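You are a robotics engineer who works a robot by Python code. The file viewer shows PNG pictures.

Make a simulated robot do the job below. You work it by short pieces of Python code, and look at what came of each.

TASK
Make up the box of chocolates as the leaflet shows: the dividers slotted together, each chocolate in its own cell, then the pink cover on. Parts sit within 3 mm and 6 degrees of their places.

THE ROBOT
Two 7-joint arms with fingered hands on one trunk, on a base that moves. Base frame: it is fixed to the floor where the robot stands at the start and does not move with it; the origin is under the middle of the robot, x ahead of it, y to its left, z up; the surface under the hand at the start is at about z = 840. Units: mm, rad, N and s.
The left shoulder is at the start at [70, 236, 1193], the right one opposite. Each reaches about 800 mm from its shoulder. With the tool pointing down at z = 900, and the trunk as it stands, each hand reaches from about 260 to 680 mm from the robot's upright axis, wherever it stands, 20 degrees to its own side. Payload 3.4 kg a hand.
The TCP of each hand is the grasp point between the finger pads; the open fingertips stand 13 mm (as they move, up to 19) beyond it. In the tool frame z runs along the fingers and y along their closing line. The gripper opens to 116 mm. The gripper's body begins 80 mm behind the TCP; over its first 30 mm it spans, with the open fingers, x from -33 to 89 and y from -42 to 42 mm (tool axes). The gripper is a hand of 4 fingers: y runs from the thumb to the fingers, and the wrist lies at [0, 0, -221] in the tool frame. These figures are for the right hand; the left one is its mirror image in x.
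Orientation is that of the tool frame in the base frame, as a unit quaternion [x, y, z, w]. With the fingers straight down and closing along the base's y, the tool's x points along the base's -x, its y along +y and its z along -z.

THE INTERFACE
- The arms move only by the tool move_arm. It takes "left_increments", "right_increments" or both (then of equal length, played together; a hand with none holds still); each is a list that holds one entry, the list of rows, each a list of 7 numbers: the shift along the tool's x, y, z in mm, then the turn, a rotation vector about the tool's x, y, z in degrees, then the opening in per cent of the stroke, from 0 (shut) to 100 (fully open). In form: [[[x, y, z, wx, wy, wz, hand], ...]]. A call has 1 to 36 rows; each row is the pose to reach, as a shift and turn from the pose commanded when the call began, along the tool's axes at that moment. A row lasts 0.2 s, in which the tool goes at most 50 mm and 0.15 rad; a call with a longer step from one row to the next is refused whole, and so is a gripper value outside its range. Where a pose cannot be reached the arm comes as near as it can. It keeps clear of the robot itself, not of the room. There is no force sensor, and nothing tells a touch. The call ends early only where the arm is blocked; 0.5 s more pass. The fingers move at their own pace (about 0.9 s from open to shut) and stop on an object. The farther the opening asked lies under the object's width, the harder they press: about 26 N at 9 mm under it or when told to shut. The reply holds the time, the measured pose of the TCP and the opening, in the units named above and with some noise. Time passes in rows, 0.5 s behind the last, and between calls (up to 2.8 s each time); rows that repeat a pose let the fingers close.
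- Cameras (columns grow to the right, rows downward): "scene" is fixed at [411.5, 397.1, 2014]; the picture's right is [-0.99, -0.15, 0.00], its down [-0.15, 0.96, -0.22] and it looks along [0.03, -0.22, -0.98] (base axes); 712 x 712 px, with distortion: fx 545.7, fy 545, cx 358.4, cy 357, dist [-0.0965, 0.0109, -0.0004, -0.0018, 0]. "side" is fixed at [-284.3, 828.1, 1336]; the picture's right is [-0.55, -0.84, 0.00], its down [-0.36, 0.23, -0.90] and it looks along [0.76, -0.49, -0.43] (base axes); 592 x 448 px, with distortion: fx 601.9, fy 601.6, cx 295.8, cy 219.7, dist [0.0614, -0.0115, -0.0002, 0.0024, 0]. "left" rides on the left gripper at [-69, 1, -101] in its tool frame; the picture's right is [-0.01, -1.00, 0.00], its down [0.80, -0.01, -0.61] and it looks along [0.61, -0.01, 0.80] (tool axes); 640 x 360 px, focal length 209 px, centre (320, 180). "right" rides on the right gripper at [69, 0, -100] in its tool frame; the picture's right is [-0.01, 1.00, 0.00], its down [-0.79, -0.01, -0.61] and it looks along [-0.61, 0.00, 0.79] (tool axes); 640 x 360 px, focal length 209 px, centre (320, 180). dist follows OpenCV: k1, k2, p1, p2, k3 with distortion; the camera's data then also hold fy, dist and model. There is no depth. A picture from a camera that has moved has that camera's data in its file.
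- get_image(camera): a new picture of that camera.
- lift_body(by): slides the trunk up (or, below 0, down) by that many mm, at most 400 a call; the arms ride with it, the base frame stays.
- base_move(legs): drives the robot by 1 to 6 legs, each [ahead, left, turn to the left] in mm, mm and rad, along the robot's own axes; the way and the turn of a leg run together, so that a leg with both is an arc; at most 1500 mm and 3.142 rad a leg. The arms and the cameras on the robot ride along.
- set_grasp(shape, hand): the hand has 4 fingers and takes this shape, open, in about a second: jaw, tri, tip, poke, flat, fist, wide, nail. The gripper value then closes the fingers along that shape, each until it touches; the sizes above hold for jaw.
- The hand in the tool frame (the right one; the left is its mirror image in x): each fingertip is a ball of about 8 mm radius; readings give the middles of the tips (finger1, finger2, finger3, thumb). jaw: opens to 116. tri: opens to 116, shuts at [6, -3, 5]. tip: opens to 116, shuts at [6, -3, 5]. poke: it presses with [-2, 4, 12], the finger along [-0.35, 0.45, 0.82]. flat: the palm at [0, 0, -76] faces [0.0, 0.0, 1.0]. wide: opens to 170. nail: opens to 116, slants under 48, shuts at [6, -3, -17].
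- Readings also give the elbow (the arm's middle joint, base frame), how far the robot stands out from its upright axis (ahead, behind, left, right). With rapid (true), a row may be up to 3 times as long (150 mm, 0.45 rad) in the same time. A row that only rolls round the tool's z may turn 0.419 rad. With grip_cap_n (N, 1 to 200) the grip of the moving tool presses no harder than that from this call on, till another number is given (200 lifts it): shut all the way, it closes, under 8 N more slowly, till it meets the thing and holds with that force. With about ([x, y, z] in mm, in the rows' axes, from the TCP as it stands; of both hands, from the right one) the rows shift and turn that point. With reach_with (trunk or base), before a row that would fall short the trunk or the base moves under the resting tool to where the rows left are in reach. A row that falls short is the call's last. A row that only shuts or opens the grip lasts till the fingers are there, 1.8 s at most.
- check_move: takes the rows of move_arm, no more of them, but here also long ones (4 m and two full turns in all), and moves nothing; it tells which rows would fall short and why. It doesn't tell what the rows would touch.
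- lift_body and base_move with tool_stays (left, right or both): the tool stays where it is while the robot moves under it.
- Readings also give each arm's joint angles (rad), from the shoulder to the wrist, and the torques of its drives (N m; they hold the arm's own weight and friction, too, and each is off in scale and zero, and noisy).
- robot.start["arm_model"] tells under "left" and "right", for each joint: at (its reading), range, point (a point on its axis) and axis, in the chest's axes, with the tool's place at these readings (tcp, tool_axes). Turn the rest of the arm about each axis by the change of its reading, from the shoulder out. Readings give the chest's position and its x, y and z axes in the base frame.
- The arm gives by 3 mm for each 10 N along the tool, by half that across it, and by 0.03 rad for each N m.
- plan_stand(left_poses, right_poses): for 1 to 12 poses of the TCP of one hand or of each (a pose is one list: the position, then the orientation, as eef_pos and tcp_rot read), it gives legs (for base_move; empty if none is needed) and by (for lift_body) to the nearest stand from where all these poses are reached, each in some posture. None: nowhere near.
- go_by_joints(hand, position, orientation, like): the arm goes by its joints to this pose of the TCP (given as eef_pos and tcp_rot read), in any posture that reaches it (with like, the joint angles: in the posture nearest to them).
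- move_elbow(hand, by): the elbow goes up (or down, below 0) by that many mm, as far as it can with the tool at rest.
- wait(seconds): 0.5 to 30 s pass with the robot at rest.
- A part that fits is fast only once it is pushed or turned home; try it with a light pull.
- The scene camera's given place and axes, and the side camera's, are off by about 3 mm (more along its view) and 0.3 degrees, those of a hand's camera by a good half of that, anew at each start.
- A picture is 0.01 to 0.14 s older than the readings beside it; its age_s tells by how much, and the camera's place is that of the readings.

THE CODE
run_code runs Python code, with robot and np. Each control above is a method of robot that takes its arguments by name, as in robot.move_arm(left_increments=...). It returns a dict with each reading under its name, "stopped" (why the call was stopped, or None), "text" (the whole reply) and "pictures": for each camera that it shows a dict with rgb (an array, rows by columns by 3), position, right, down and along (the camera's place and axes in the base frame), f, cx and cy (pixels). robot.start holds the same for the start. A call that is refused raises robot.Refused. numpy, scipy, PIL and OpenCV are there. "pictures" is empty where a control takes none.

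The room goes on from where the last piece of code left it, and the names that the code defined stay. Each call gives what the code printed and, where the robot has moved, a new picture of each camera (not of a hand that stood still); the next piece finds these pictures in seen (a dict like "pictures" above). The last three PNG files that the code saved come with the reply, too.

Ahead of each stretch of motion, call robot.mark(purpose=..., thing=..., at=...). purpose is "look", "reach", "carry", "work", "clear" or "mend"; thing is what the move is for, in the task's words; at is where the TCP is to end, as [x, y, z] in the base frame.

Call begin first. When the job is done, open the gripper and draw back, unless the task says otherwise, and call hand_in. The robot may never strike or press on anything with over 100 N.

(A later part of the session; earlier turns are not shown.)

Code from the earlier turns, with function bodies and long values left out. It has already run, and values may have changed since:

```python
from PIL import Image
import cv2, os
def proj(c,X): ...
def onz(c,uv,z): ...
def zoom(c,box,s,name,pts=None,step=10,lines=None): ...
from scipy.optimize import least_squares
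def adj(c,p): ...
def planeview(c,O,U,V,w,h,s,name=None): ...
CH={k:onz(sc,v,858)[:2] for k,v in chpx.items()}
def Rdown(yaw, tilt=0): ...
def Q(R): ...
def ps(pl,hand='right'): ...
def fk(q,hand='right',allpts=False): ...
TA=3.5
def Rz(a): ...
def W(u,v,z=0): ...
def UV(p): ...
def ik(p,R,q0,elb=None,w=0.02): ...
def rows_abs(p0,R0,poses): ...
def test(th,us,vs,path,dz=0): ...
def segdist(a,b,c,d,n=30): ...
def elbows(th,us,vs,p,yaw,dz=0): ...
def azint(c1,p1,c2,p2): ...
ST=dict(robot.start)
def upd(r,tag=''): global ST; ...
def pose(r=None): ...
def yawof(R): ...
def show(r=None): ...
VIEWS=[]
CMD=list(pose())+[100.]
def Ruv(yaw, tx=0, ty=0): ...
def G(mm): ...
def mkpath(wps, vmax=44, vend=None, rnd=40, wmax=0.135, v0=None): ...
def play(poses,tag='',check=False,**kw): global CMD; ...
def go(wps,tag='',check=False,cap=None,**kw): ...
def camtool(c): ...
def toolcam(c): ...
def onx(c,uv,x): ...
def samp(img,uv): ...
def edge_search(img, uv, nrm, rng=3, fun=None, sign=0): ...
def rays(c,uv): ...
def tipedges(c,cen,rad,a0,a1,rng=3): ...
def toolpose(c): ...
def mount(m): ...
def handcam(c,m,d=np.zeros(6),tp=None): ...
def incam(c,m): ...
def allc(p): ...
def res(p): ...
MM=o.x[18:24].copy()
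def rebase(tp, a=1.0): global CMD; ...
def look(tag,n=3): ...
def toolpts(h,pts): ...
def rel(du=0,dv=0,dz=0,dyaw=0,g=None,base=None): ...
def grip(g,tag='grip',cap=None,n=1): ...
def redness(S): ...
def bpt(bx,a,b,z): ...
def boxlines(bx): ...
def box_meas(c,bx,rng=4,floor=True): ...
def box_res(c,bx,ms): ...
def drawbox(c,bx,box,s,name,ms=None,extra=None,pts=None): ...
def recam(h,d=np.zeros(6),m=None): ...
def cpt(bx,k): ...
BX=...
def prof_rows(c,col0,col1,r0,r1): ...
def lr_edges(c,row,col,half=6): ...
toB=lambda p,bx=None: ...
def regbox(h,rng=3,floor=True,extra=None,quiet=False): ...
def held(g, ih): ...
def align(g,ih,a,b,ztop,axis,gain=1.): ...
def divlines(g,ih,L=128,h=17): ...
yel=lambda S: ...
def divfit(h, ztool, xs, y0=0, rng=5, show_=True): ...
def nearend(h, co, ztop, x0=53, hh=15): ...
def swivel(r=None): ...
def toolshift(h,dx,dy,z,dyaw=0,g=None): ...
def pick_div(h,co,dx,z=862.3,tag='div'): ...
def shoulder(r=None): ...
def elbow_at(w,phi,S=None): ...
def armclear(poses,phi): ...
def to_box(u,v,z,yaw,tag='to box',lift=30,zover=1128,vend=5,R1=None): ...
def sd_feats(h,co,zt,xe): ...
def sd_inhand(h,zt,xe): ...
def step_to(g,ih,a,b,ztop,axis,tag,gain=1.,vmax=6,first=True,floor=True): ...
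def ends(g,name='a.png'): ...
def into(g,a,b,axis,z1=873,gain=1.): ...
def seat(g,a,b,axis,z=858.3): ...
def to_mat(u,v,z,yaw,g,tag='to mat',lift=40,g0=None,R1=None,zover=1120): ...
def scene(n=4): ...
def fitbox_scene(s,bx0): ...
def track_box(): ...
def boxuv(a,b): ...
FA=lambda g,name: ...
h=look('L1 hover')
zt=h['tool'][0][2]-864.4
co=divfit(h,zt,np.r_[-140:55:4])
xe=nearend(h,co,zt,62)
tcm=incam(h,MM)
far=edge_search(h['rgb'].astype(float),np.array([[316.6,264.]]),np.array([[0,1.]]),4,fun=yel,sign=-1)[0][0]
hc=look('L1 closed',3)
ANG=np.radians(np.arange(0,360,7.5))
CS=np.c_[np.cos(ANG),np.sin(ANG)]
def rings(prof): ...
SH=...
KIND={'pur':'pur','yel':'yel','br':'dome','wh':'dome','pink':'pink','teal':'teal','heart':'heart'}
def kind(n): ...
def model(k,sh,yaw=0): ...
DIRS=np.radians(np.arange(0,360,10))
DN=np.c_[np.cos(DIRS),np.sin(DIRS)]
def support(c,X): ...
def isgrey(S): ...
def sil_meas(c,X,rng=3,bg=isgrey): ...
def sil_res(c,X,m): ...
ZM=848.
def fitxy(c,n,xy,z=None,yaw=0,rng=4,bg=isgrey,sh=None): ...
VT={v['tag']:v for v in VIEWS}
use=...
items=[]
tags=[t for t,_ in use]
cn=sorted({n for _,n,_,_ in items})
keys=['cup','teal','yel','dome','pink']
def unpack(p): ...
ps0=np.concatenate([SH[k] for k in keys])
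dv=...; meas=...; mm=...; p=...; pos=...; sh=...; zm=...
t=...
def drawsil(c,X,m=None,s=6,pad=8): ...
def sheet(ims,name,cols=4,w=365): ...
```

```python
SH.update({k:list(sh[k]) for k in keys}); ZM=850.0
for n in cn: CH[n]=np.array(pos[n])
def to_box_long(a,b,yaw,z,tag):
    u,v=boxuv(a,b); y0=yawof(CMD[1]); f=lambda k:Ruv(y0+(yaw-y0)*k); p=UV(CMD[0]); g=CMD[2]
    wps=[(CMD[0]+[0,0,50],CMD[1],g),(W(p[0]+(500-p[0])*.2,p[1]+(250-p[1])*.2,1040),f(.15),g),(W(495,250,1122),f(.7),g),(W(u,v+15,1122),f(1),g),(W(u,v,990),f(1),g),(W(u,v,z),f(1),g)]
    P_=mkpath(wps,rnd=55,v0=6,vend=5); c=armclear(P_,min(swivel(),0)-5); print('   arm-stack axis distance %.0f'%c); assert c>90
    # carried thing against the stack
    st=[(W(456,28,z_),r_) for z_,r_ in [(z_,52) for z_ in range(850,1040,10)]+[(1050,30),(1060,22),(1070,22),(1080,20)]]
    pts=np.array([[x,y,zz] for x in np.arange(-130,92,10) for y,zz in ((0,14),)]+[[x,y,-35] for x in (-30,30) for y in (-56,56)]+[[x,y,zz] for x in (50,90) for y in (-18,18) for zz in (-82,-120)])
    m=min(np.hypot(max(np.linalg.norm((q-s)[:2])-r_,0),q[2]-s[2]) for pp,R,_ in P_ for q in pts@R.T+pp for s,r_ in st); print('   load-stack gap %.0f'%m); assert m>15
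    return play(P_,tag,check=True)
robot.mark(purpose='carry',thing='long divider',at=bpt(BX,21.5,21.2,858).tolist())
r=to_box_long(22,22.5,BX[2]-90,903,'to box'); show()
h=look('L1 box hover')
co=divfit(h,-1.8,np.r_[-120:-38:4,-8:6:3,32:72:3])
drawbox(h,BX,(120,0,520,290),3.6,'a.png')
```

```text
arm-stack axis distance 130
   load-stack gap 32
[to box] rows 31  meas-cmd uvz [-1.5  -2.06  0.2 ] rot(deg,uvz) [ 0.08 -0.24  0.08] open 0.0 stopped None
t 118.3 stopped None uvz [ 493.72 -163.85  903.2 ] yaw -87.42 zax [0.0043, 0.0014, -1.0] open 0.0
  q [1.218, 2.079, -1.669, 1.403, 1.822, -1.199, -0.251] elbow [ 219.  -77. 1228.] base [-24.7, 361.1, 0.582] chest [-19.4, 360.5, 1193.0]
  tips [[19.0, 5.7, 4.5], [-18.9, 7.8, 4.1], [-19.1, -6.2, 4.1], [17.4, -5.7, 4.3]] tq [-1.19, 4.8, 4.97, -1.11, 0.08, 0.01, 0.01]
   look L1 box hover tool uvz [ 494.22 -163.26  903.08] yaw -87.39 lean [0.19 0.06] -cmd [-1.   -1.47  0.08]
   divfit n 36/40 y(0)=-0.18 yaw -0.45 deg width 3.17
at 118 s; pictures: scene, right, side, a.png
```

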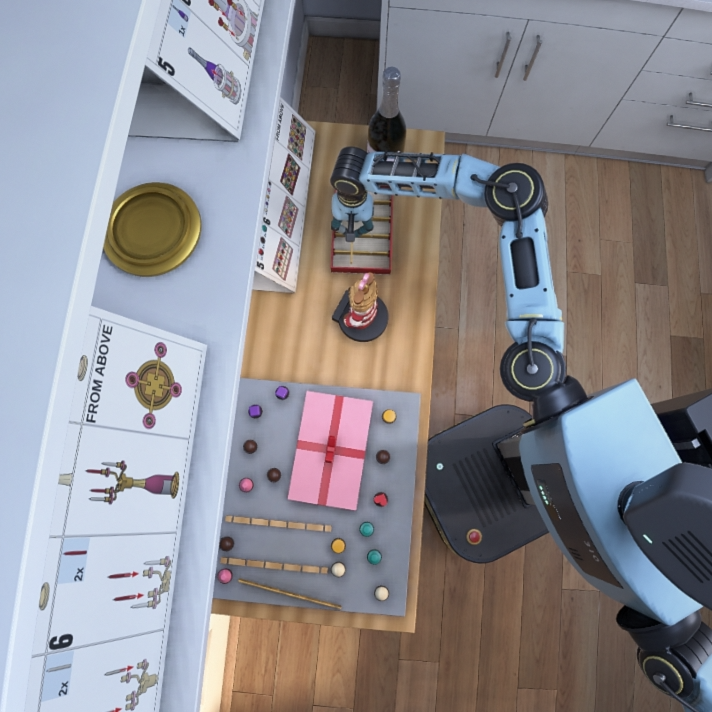

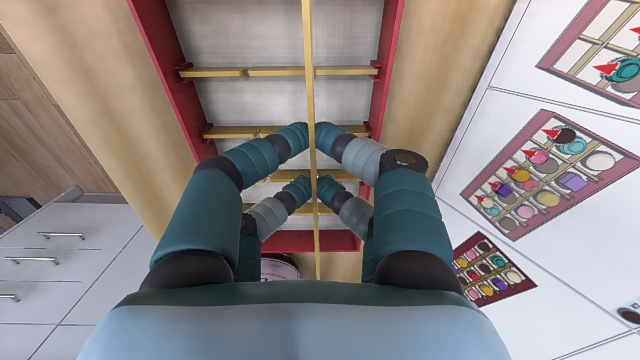

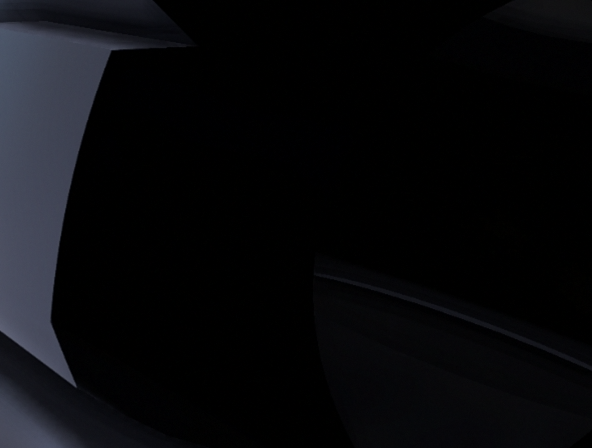

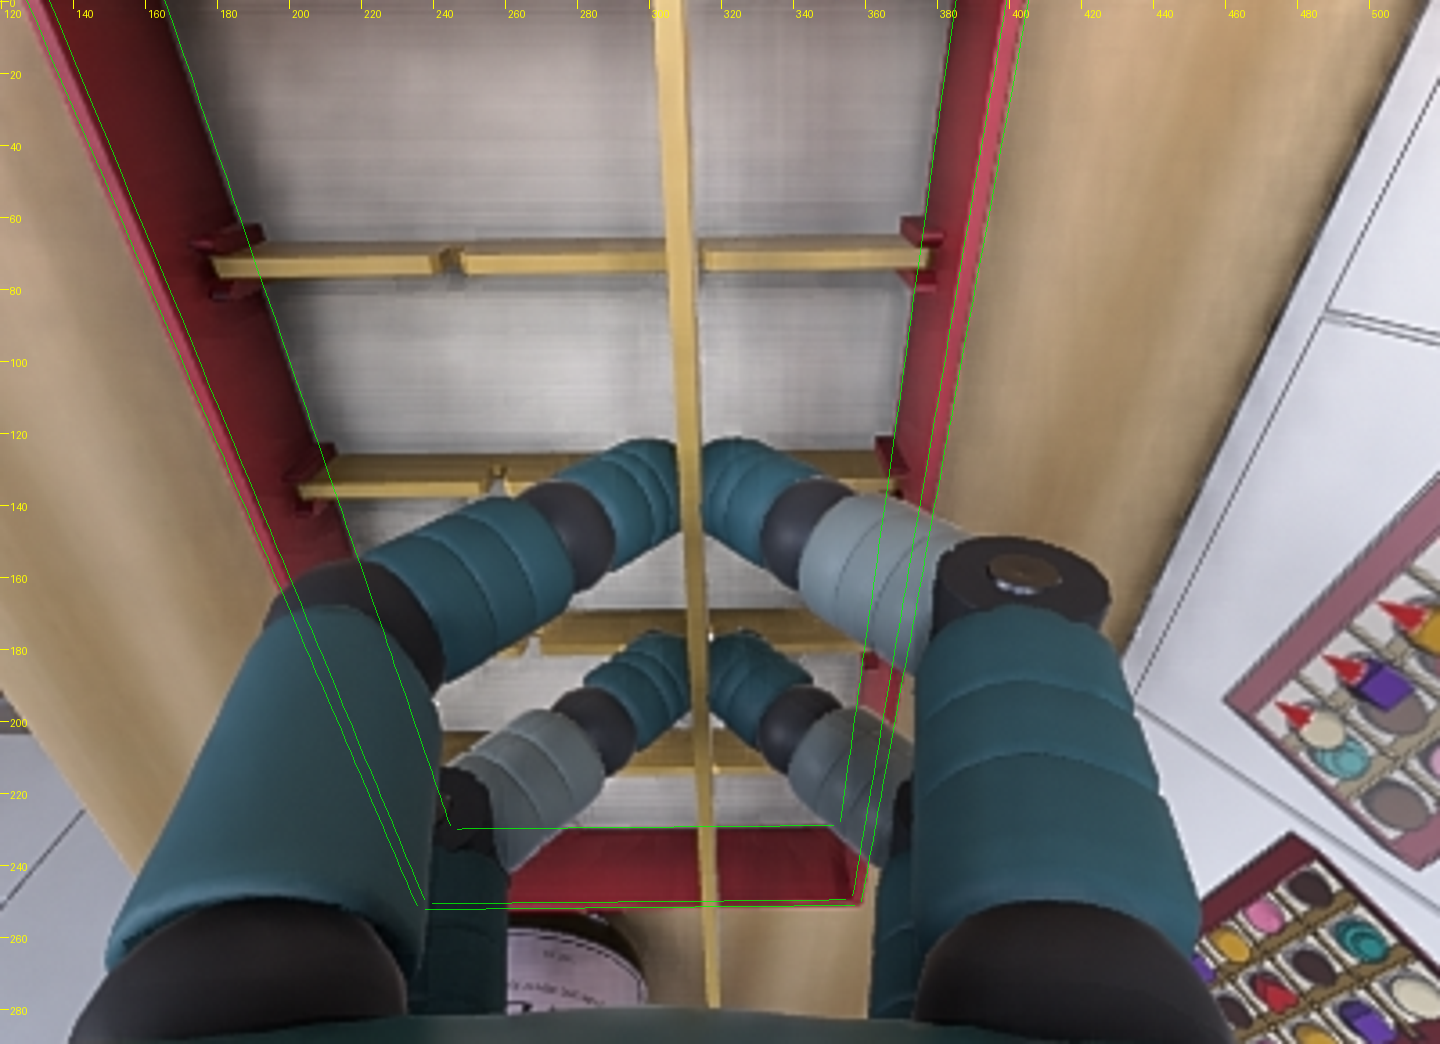

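```python
ZD=860.2; ZF=845.3; HAVE_LONG=[]
def divedges(c,bx):
    cb=toB(c['position'],bx); L={}
    s=np.array([x for x in np.arange(-57,58,2.5) if abs(abs(x)-21.5)>5]); s2=np.array([x for x in np.arange(-104,105,2.5) if min(abs(abs(x)-21.5),abs(abs(x)-64.5))>5])
    for b in (-64.5,-21.5,21.5,64.5):
        for sg in (-1,1):
            facing=(cb[1]-b)*sg>1.5
            L['s%.0f%+d'%(b,sg)]=(bpt(bx,s,b+sg*1.5,ZF if facing else ZD),np.array([0,-sg,0]))
    for a in HAVE_LONG:
        for sg in (-1,1):
            facing=(cb[0]-a)*sg>1.5
            L['l%.0f%+d'%(a,sg)]=(bpt(bx,a+sg*1.5,s2,ZF if facing else ZD),np.array([-sg,0,0]))
    return L
def yelness(S): return ((S[...,0]+S[...,1])/2-S[...,2])/(S.mean(-1)+10)
def div_meas(c,bx,rng=3):
    img=c['rgb'].astype(float); out={}; H,Wd=img.shape[:2]
    for nm,(X,inw) in divedges(c,bx).items():
        dep=(X-c['position'])@c['along']
        if (dep>25).sum()<4: continue
        uv=proj(c,X); i0=np.where(dep>25)[0]; t=uv[i0[-1]]-uv[i0[0]]; n=np.array([-t[1],t[0]])/np.linalg.norm(t); n=np.tile(n,(len(X),1))
        d=proj(c,X+Rz(TA+bx[2])@inw)-uv; n*=np.sign((n*d).sum(1))[:,None]
        e,w=edge_search(img,uv,n,rng,fun=lambda S:-S[...,2],sign=1)
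        a=samp(img,e+1.5*n); b=samp(img,e-2.2*n)
        ok=(dep>25)&(yelness(a)>.3)&(redness(a)<.2)&(a[:,0]>a[:,1])&(np.abs(yelness(b))<.2)&(np.abs(redness(b))<.06)&(b.mean(1)>60)&(w>12)&(uv[:,0]>4)&(uv[:,0]<Wd-5)&(uv[:,1]>4)&(uv[:,1]<H-5)
        if ok.sum()>=3: out[nm]=(X[ok],e[ok],n[ok])
    return out
def regbox(h,rng=3,floor=True,quiet=False,sg=(1.2,1.2,.7,.12,.12,.3),d0=None):
    d=np.zeros(6) if d0 is None else np.array(d0,float); sg=np.array(sg)
    for it in range(3):
        c=recam(h,d); rr=rng if it==0 else 2.5; ms=box_meas(c,BX,rr,floor); md=div_meas(c,BX,rr)
        def f(d):
            c=recam(h,d); r=[(box_res(c,BX,ms)+0.25)/.5] if ms else []
            r+=[(((proj(c,X)-e)*n).sum(1)+.1)/.8 for X,e,n in md.values()]
            return np.concatenate(r+[d/sg])
        o=least_squares(f,d,loss='cauchy'); d=o.x
    g=recam(h,d); g['ms']=ms; g['md']=md; g['d']=d; p,R=g['tool']; g['sd']=np.sqrt(np.diag(np.linalg.inv(o.jac.T@o.jac)))
    if not quiet: print('   reg d',np.r_[UV(d[:3]),d[3:]],'n',sum(len(v[0]) for v in ms.values()),sum(len(v[0]) for v in md.values()),'res %.2f'%np.median(np.abs(o.fun[:-6]*.5)),'| tool in box',toB(p),'yaw %.2f'%(yawof(R)-BX[2]),'lean',np.degrees(Rz(-TA)@R[:,2])[:2])
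    return g
def drawall(g,box,s,name,extra=None):
    P_=np.vstack([v[1] for v in g['md'].values()]) if g['md'] else None
    return drawbox(g,BX,box,s,name,g['ms'],[proj(g,X) for X,e,n in g['md'].values()]+(extra or []),P_)
g=regbox(h)
print({k:np.median(((proj(g,X)-e)*n).sum(1)).round(2) for k,(X,e,n) in g['md'].items()})
co=divfit(h,-3,np.r_[-120:-38:4,-8:6:3,32:72:3])
IH=(np.array([-21.2,np.polyval(co,-21.2),-3.]),np.array([1,co[0],0]))
align(g,IH,21.5,0,892,90)
drawall(g,(120,0,420,290),4,'a.png'); zoom(g,(225,55,335,85),12,'b.png')
for p in [(240.3,73),(247.5,73)]: print(toB(onz(g,p,ZD)))
```

```text
reg d [ 0.3  -0.07 -0.44 -0.06 -0.04 -0.17] n 129 91 res 0.25 | tool in box [ 21.23  20.99 902.63] yaw -90.05 lean [0.22 0.  ]
{'s-64-1': np.float64(0.64), 's-64+1': np.float64(0.14), 's-22-1': np.float64(0.22), 's-22+1': np.float64(0.15), 's22-1': np.float64(0.96), 's22+1': np.float64(0.54), 's64-1': np.float64(0.71)}
   divfit n 37/40 y(0)=-0.12 yaw -0.45 deg width 3.14
   held centre [ 21.25  -0.21 905.64] ang err -0.39 pitch -0.01 -> shift [  0.25   0.21 -13.64]
[-24.36  64.88 860.2 ]
[-19.8   64.84 860.2 ]
at 118 s; pictures: a.png, b.png
```

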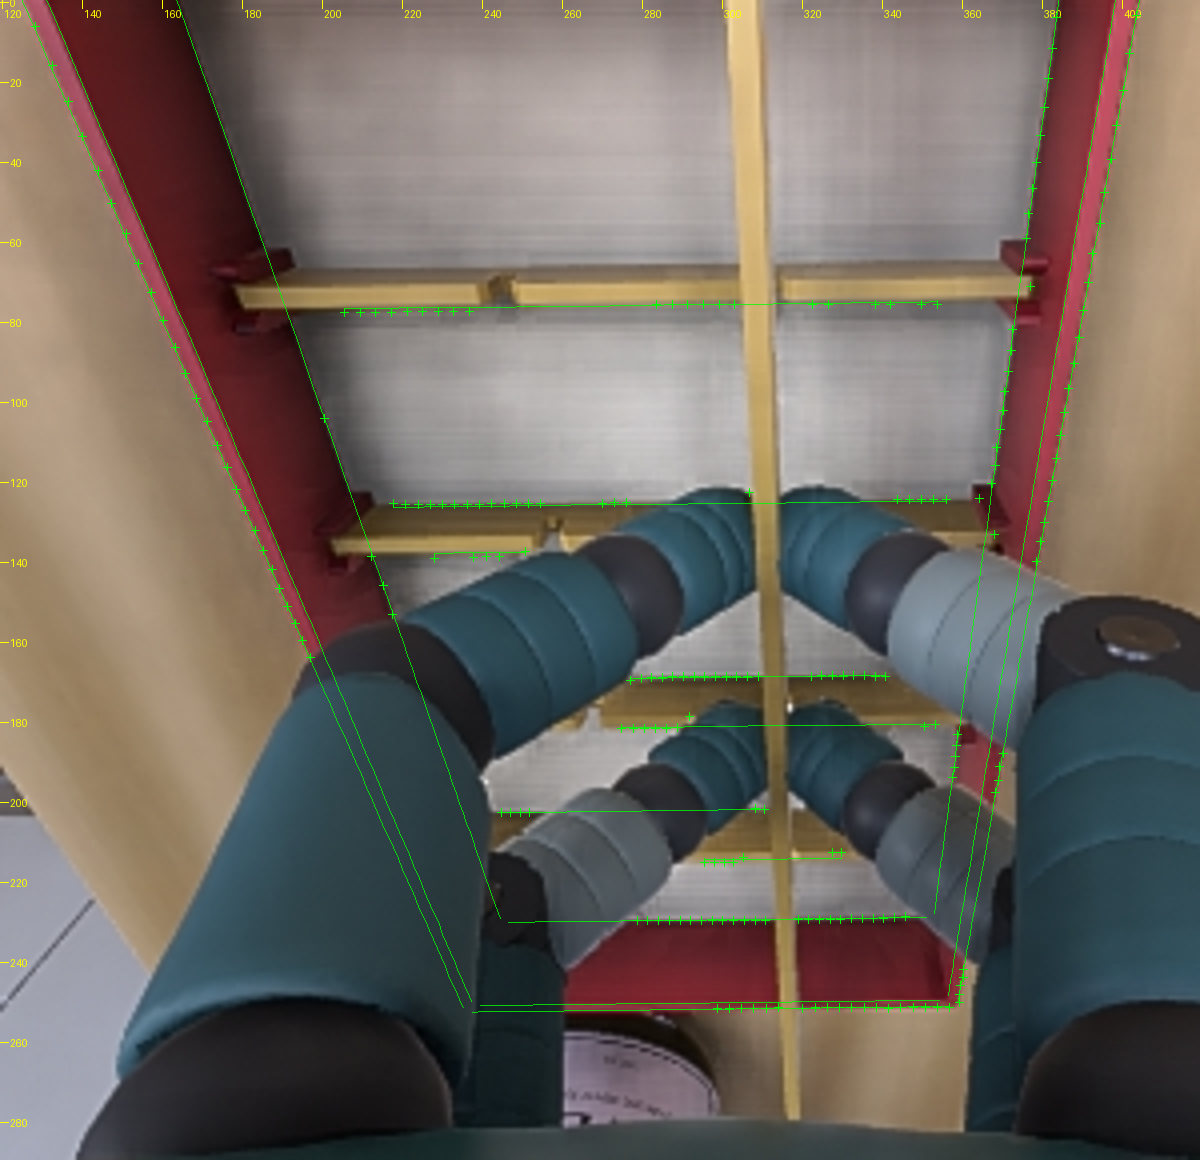

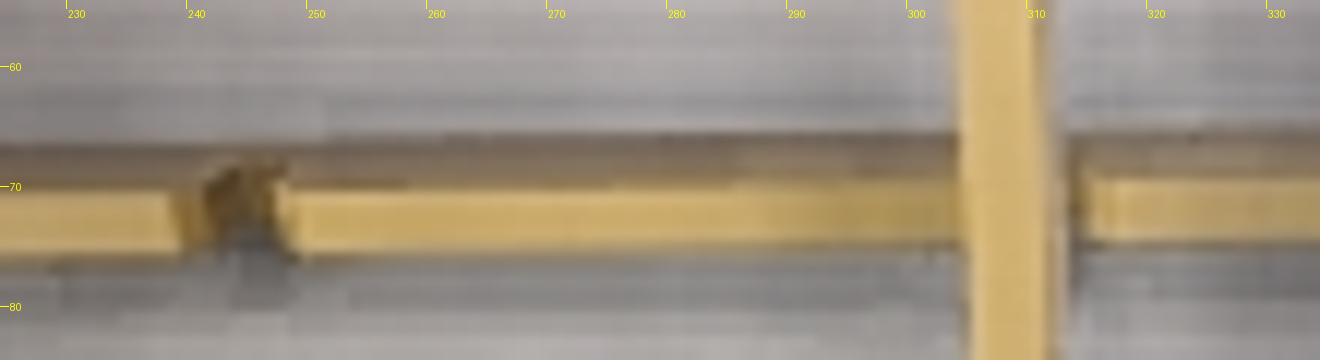

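```python
def ldlines(g,ih):
    p,R=g['tool']; c=p+R@ih[0]; d=R@ih[1]; n=np.cross(R[:,2],d)
    return [proj(g,np.array([c+d*97+n*s,c-d*107+n*s])) for s in (-1.5,1.5)]
g=step_to(g,IH,21.5,0,892,90,'over wall',gain=.8)
c,d=held(g,IH); print(c); assert abs(c[1])<1.2
g=step_to(g,IH,21.5,0,879,90,'over notches',gain=.7); print(ST['right_joint torques']); align(g,IH,21.5,0,879,90)
co=divfit(g,-3,np.r_[-120:-38:4,-8:6:3,32:72:3])
zoom(g,(265,60,355,290),5,'a.png',lines=ldlines(g,IH))
```

```text
held centre [ 21.25  -0.21 905.64] ang err -0.39 pitch -0.01 -> shift [  0.25   0.21 -13.64]
[over wall] rows 5  meas-cmd uvz [-0.   -0.65 -0.76] rot(deg,uvz) [-0.08 -0.24 -0.17] open 0.0 stopped None
   look over wall tool uvz [ 495.66 -162.77  888.22] yaw -87.93 lean [ 0.17 -0.01] -cmd [ 0.13 -1.16 -1.15]
   reg d [-0.18 -0.05  0.37 -0.03  0.03 -0.06] n 121 76 res 0.27 | tool in box [ 22.21  21.46 888.59] yaw -90.48 lean [ 0.14 -0.05]
[ 22.08   0.26 891.61]
   held centre [ 22.08   0.26 891.61] ang err 0.03 pitch -0.05 -> shift [ -0.58  -0.26 -12.61]
[over notches] rows 5  meas-cmd uvz [-1.07 -1.56 -0.76] rot(deg,uvz) [-0.08 -0.24 -0.19] open 0.0 stopped None
   look over notches tool uvz [ 494.34 -163.64  876.22] yaw -87.93 lean [ 0.19 -0.01] -cmd [-0.78 -1.83 -0.54]
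   reg d [-0.06  0.19 -0.36 -0.01 -0.01 -0.05] n 108 86 res 0.21 | tool in box [ 20.99  20.89 875.86] yaw -90.47 lean [ 0.2  -0.03]
[-0.98, 3.91, 4.47, -1.33, 0.07, 0.07, 0.0]
   held centre [ 20.86  -0.31 878.88] ang err 0.03 pitch -0.04 -> shift [0.64 0.31 0.12]
   divfit n 36/40 y(0)=-0.24 yaw -0.34 deg width 3.19
at 121 s; pictures: scene, right, side, a.png
```

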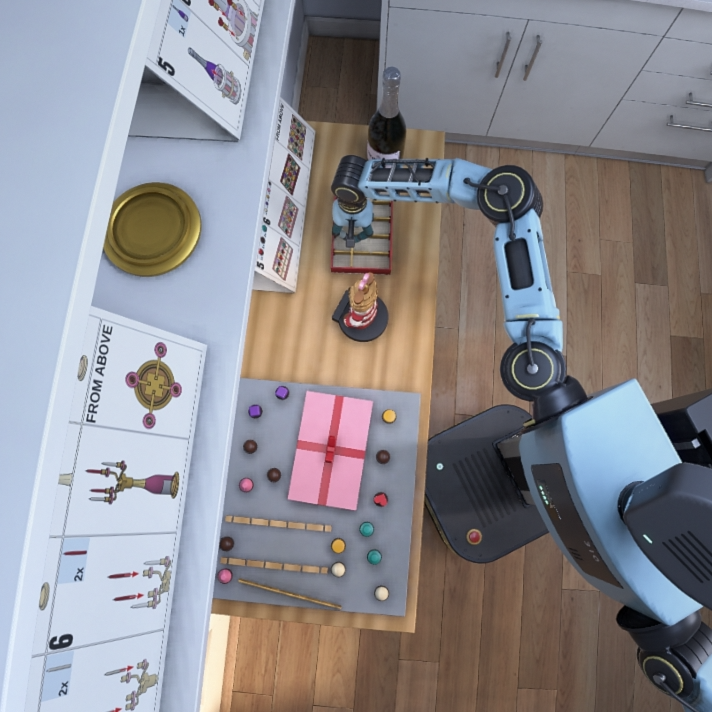

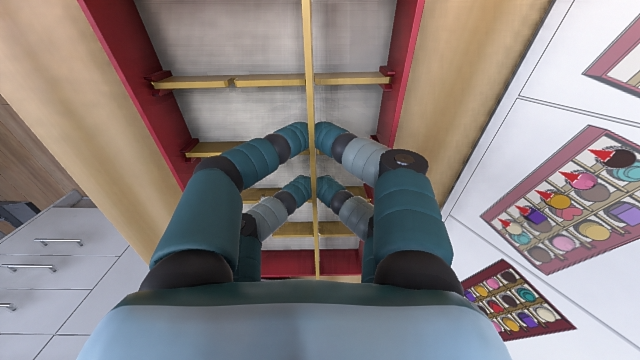

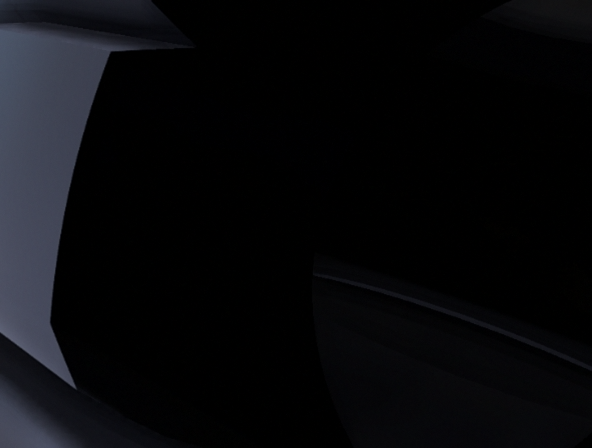

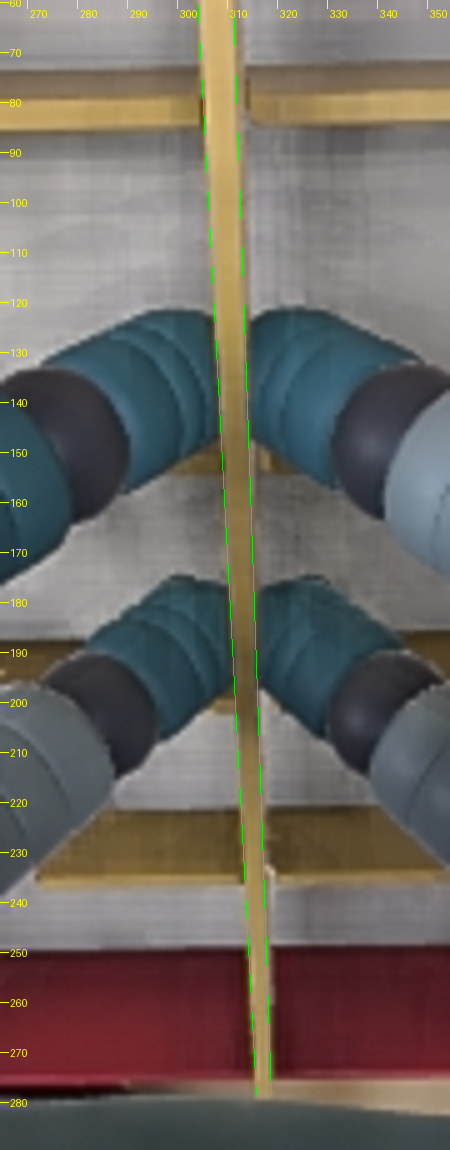

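```python
g,c=into(g,21.5,0,90,z1=868.5,gain=.8)
co=divfit(g,-3,np.r_[-120:-38:4,-8:6:3,32:72:3])
zoom(g,(265,60,355,290),5,'a.png',lines=ldlines(g,IH))
```

```text
held centre [ 20.86  -0.31 878.88] ang err 0.03 pitch -0.04 -> shift [  0.64   0.31 -10.38]
[into slots] rows 4  meas-cmd uvz [-0.65 -1.59  0.32] rot(deg,uvz) [-0.08 -0.24 -0.21] open 0.0 stopped None
[-0.47, 3.8, 4.15, -1.31, 0.18, 0.08, -0.07]
   look into slots tool uvz [ 495.35 -163.86  866.09] yaw -87.95 lean [0.21 0.01] -cmd [-0.27 -2.32 -0.29]
   reg d [-0.57  0.26  0.24 -0.06 -0.01 -0.06] n 96 83 res 0.12 | tool in box [ 21.49  20.71 866.33] yaw -90.50 lean [ 0.22 -0.06]
   held [ 21.34  -0.48 869.35]
   divfit n 39/40 y(0)=-0.26 yaw -0.39 deg width 3.23
at 122 s; pictures: scene, right, side, a.png
```

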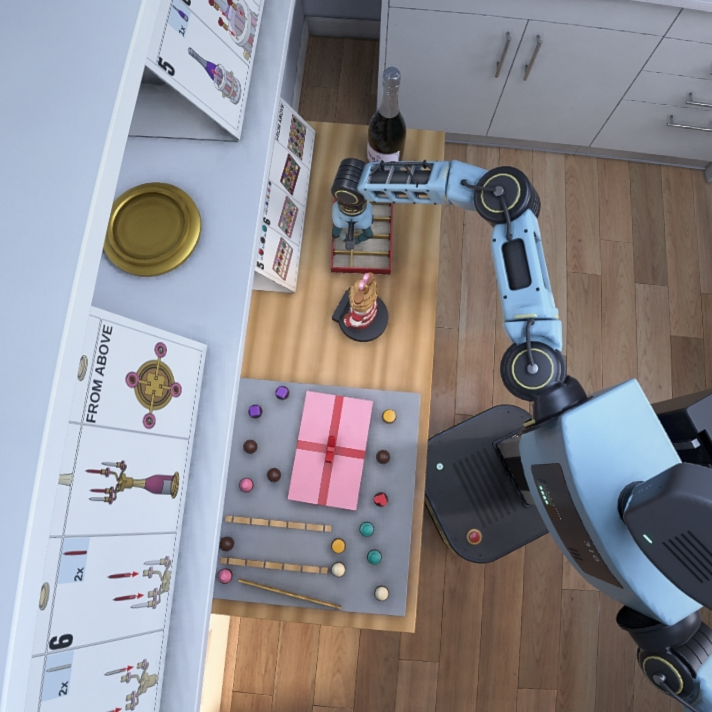

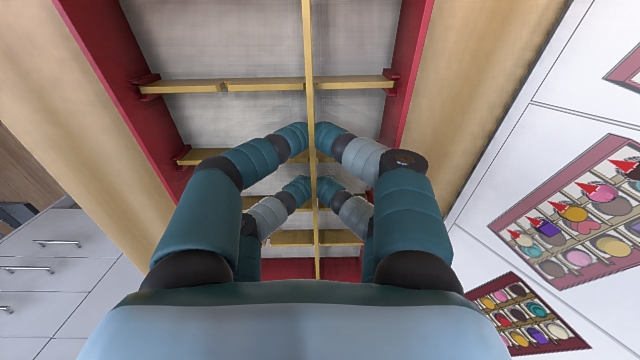

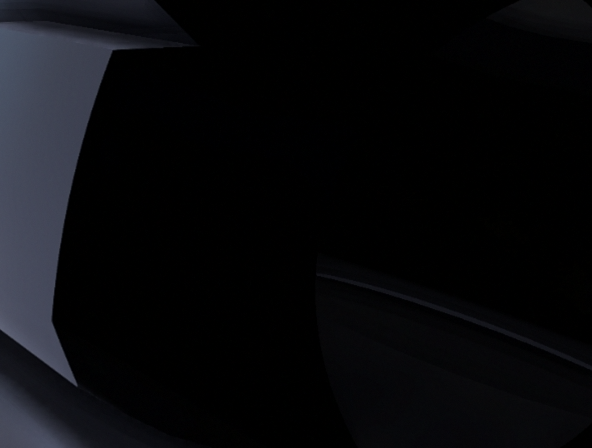

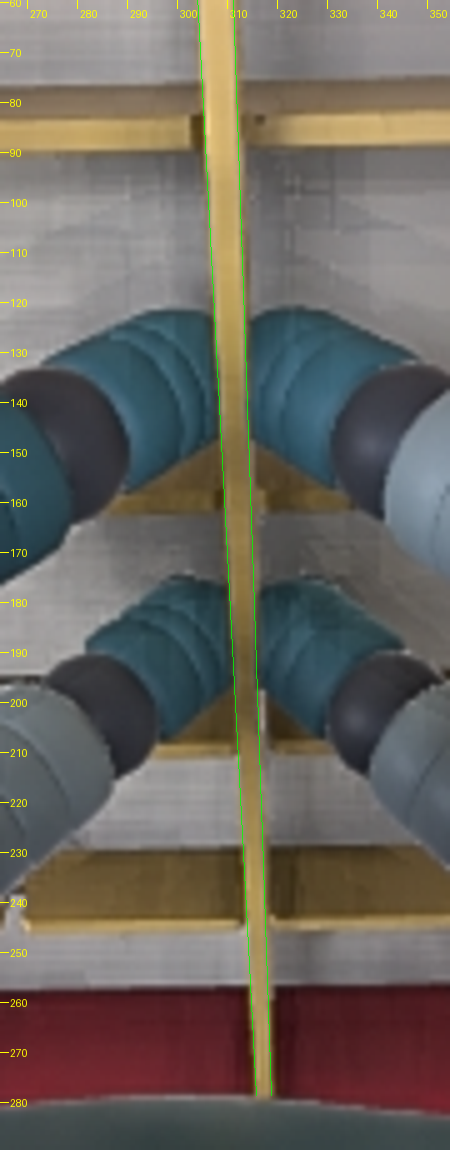

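```python
g,c=seat(g,21.5,0,90,z=858.5)
zoom(g,(245,60,375,290),5,'a.png',lines=ldlines(g,IH))
```

```text
held centre [ 21.34  -0.48 869.35] ang err 0.05 pitch -0.06 -> shift [  0.16   0.48 -10.85]
[seat] rows 4  meas-cmd uvz [-0.47 -1.24  2.47] rot(deg,uvz) [-0.08 -0.24 -0.24] open 0.0 stopped None
[-1.06, 2.93, 3.9, -0.41, 0.28, 0.01, 0.02]
   look seated tool uvz [ 495.72 -162.73  857.48] yaw -87.95 lean [0.13 0.01] -cmd [ 0.05 -1.44  1.96]
   reg d [-0.38 -0.36 -0.37 -0.07 -0.08 -0.01] n 93 73 res 0.16 | tool in box [ 22.07  21.19 857.11] yaw -90.46 lean [ 0.21 -0.07]
   held [ 21.94  -0.   860.14]
at 123 s; pictures: scene, right, side, a.png
```

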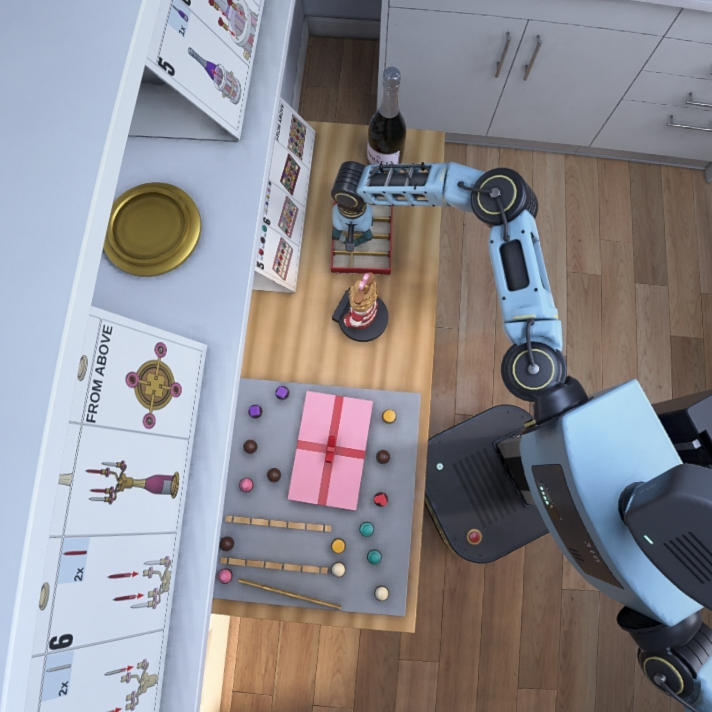

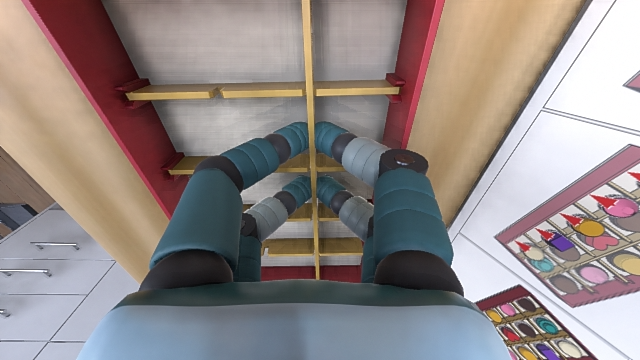

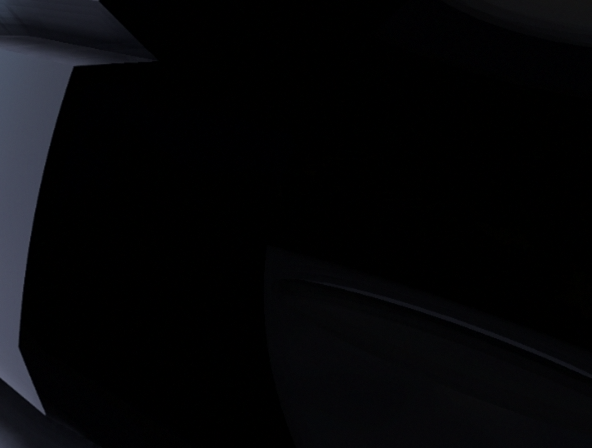

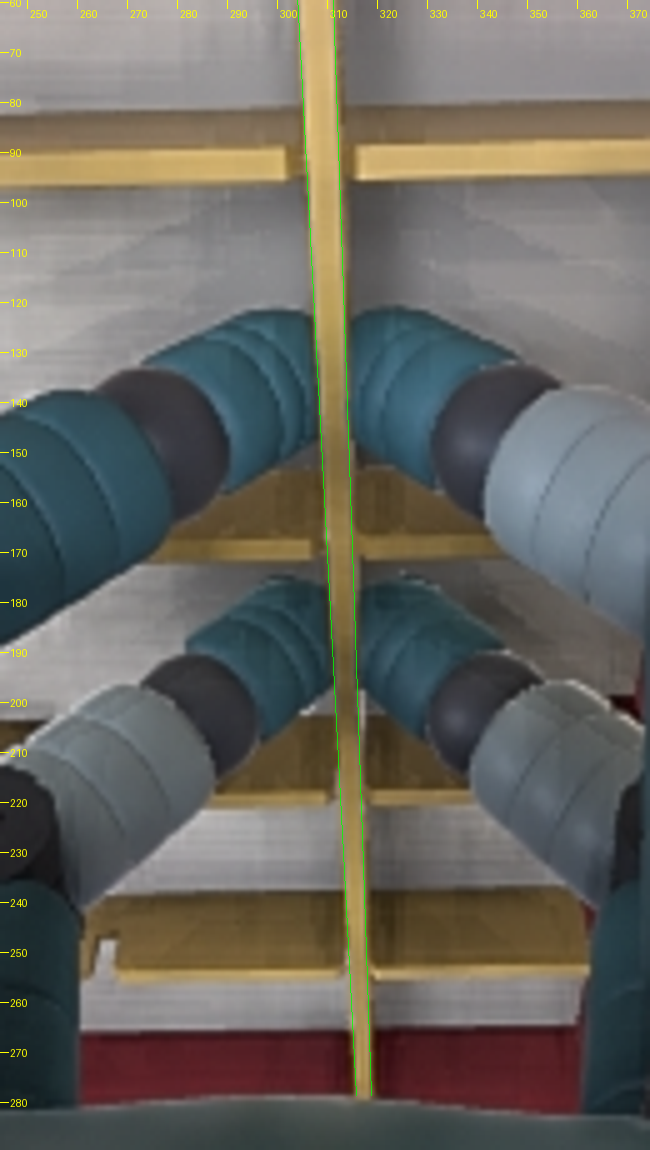

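```python
HAVE_LONG=[21.5]
robot.mark(purpose='clear',thing='long divider',at=(CMD[0]+[0,0,50]).tolist())
play([rel(0,0,2,g=G(14))],'open')
robot.mark(purpose='reach',thing='long divider',at=W(533.8,624.3,862).tolist())
r=to_mat(511.8,629.5,890,-9.25,G(15)); show()
h=look('L2 hover'); zt=h['tool'][0][2]-864.8
co=divfit(h,zt,np.r_[-140:55:4]); xe=nearend(h,co,zt,62); print(xe)
tcm=incam(h,MM); far=edge_search(h['rgb'].astype(float),proj(tcm,np.array([[xe-214,np.polyval(co,xe-214),zt]])),np.array([[0,1.]]),4,fun=yel,sign=-1)[0][0]; print(far,onz(tcm,far,zt))
s=track_box()
zoom(h,(120,0,520,290),3.6,'a.png',step=20); drawbox(s,BX,(325,165,405,285),8,'b.png')
```

```text
[open] rows 1  meas-cmd uvz [-0.68 -1.33  0.77] rot(deg,uvz) [-0.08 -0.24 -0.24] open 12.2 stopped None
   arm-stack axis distance 123
[to mat] rows 32  meas-cmd uvz [-1.85 -0.56 -1.7 ] rot(deg,uvz) [ 0.09 -0.24  0.13] open 15.8 stopped None
   swivel -10 elbow [ 406.  340. 1139.]
t 131.8 stopped None uvz [509.95 628.94 888.3 ] yaw -9.12 zax [0.0042, 0.0015, -1.0] open 15.8
  q [1.361, 0.049, -1.471, 0.843, 1.353, -1.494, -0.096] elbow [ 406.  340. 1139.] base [-24.7, 361.1, 0.582] chest [-19.4, 364.0, 1195.0]
  tips [[18.4, 14.9, 3.7], [-19.3, 15.3, 4.1], [-19.0, -15.1, 3.7], [18.2, -14.5, 3.6]] tq [13.38, -0.56, 3.99, 1.84, 0.16, 0.02, -0.03]
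   look L2 hover tool uvz [510.28 629.23 888.72] yaw -9.07 lean [0.17 0.03] -cmd [-1.52 -0.27 -1.28]
   divfit n 49/49 y(0)=-1.09 yaw 0.33 deg width 3.23
62.573445859616534
[315.18 265.6 ] [-151.68   -1.97   23.92]
   box by scene [ 474.58 -184.23    2.41] was [ 474.21 -185.22    2.49] n 300
at 132 s; pictures: scene, right, side, a.png, b.png
```

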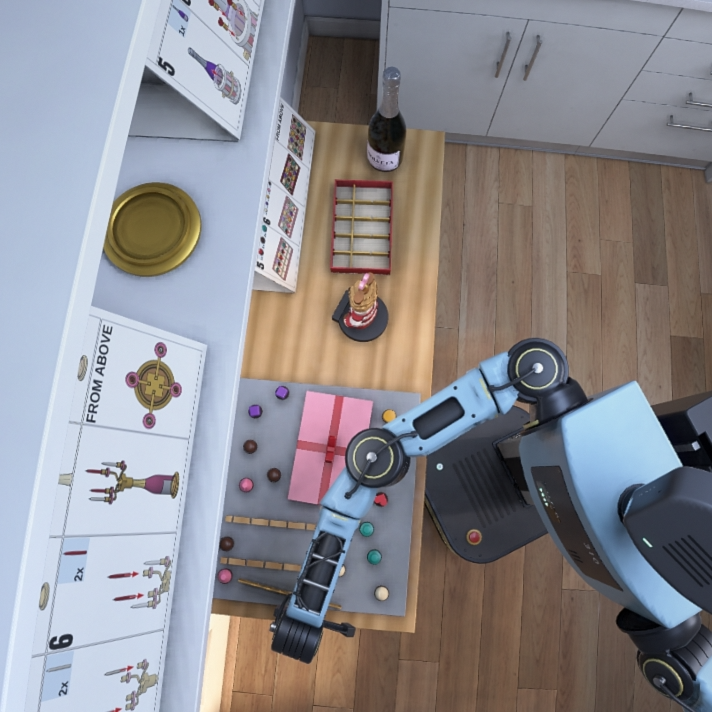

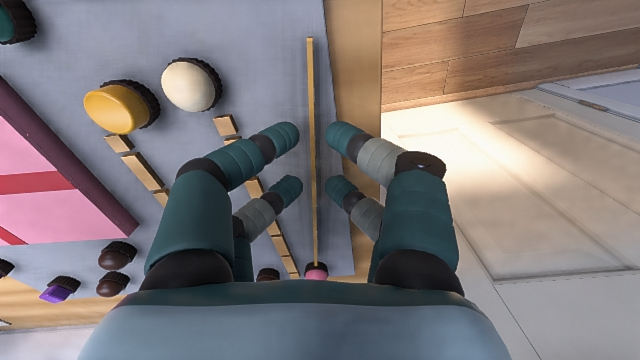

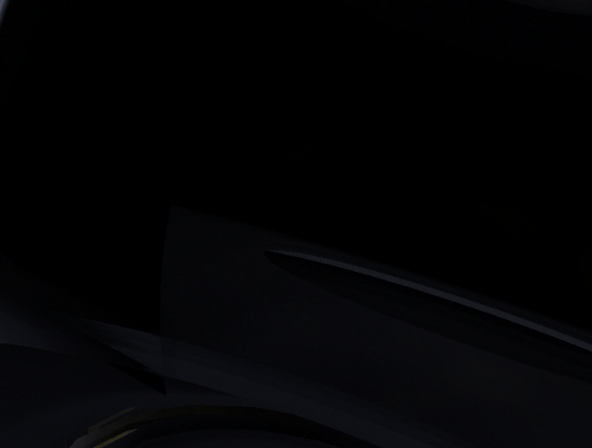

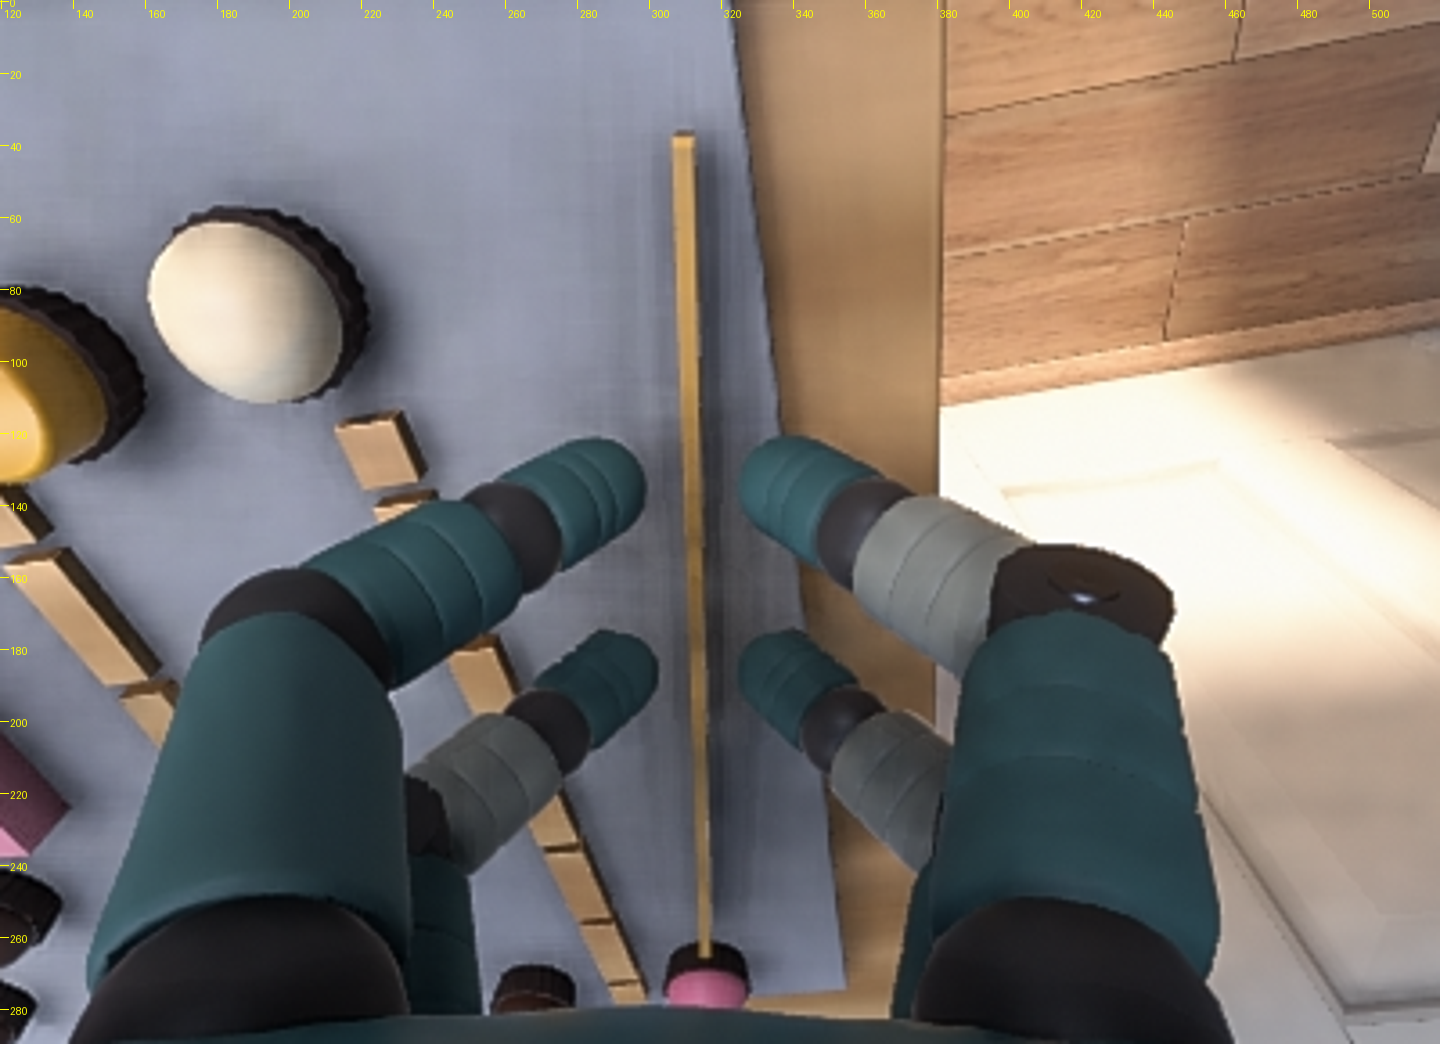

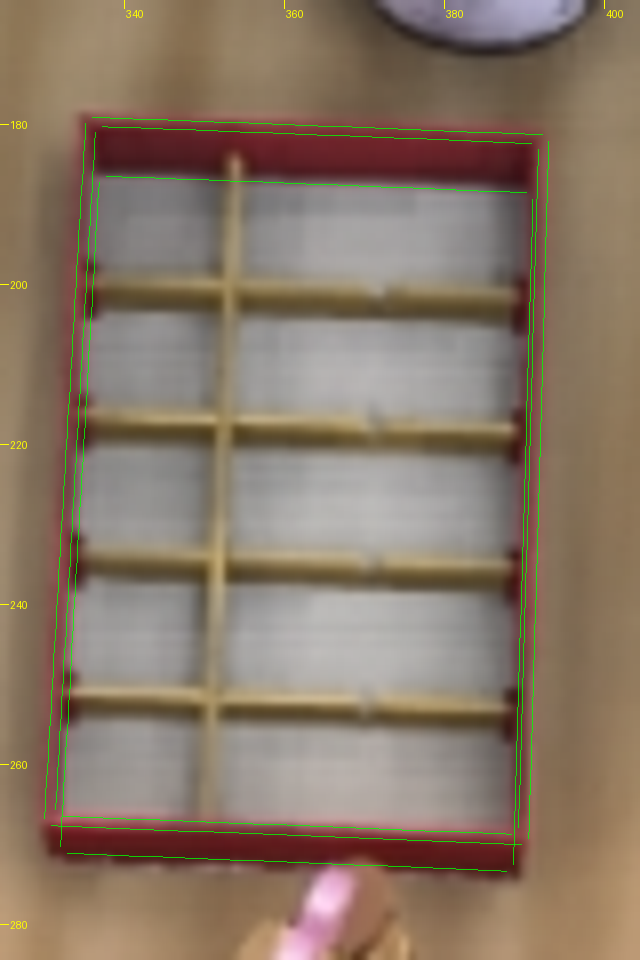

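```python
def regmat(h,names_,sg=(.6,.6,.5,.1,.1,.1)):
    d=np.zeros(6); Ms={n:np.vstack(model(kind(n),SH))+np.r_[CH[n],ZM] for n in names_}
    for it in range(3):
        c=recam(h,d); ms={n:sil_meas(c,Ms[n],3) for n in names_}
        o=least_squares(lambda d:np.concatenate([sil_res(recam(h,d),Ms[n],ms[n])/.6 for n in names_]+[d/np.array(sg)]),d,loss='soft_l1'); d=o.x
    print('   regmat',np.r_[UV(d[:3]),d[3:]],{n:int(ms[n][0].sum()) for n in names_}); return recam(h,d)
hL2=regmat(h,['whA','yelB']); pe=hL2['tool'][0]+hL2['tool'][1]@np.array([xe,np.polyval(co,xe),zt+15])
t=toolshift(h,xe-85.5,np.polyval(co,xe-85.5)-.3,862.8,-np.degrees(co[0]))
go([(t[0]+[0,0,14],t[1],t[2]),t],'down',vmax=12,vend=2.5,v0=8,rnd=8,check=True)
grip(0,'close',cap=15); hc=regmat(look('L2 closed',3),['whA','yelB'])
xe2=(hc['tool'][1].T@(pe-hc['tool'][0])); print('near end in tool',xe2)
zoom(hc,(40,0,440,290),3.6,'a.png',step=20)
```

```text
regmat [ 1.29 -0.32  0.36 -0.09  0.02  0.15] {'whA': 30, 'yelB': 32}
[down] rows 6  meas-cmd uvz [-1.02 -0.47  0.82] rot(deg,uvz) [-0.01 -0.11  0.01] open 15.8 stopped None
[close] rows 1  meas-cmd uvz [-0.92 -0.58  0.72] rot(deg,uvz) [-0.01 -0.11  0.01] open 1.2 stopped None
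   look L2 closed tool uvz [533.42 624.14 864.67] yaw -9.51 lean [ 0.1  -0.11] -cmd [-0.78 -0.25  0.59]
   regmat [ 0.85 -0.1  -0.1  -0.09  0.    0.03] {'whA': 28, 'yelB': 19}
near end in tool [85.69 -0.26 14.4 ]
at 135 s; pictures: scene, right, side, a.png
```

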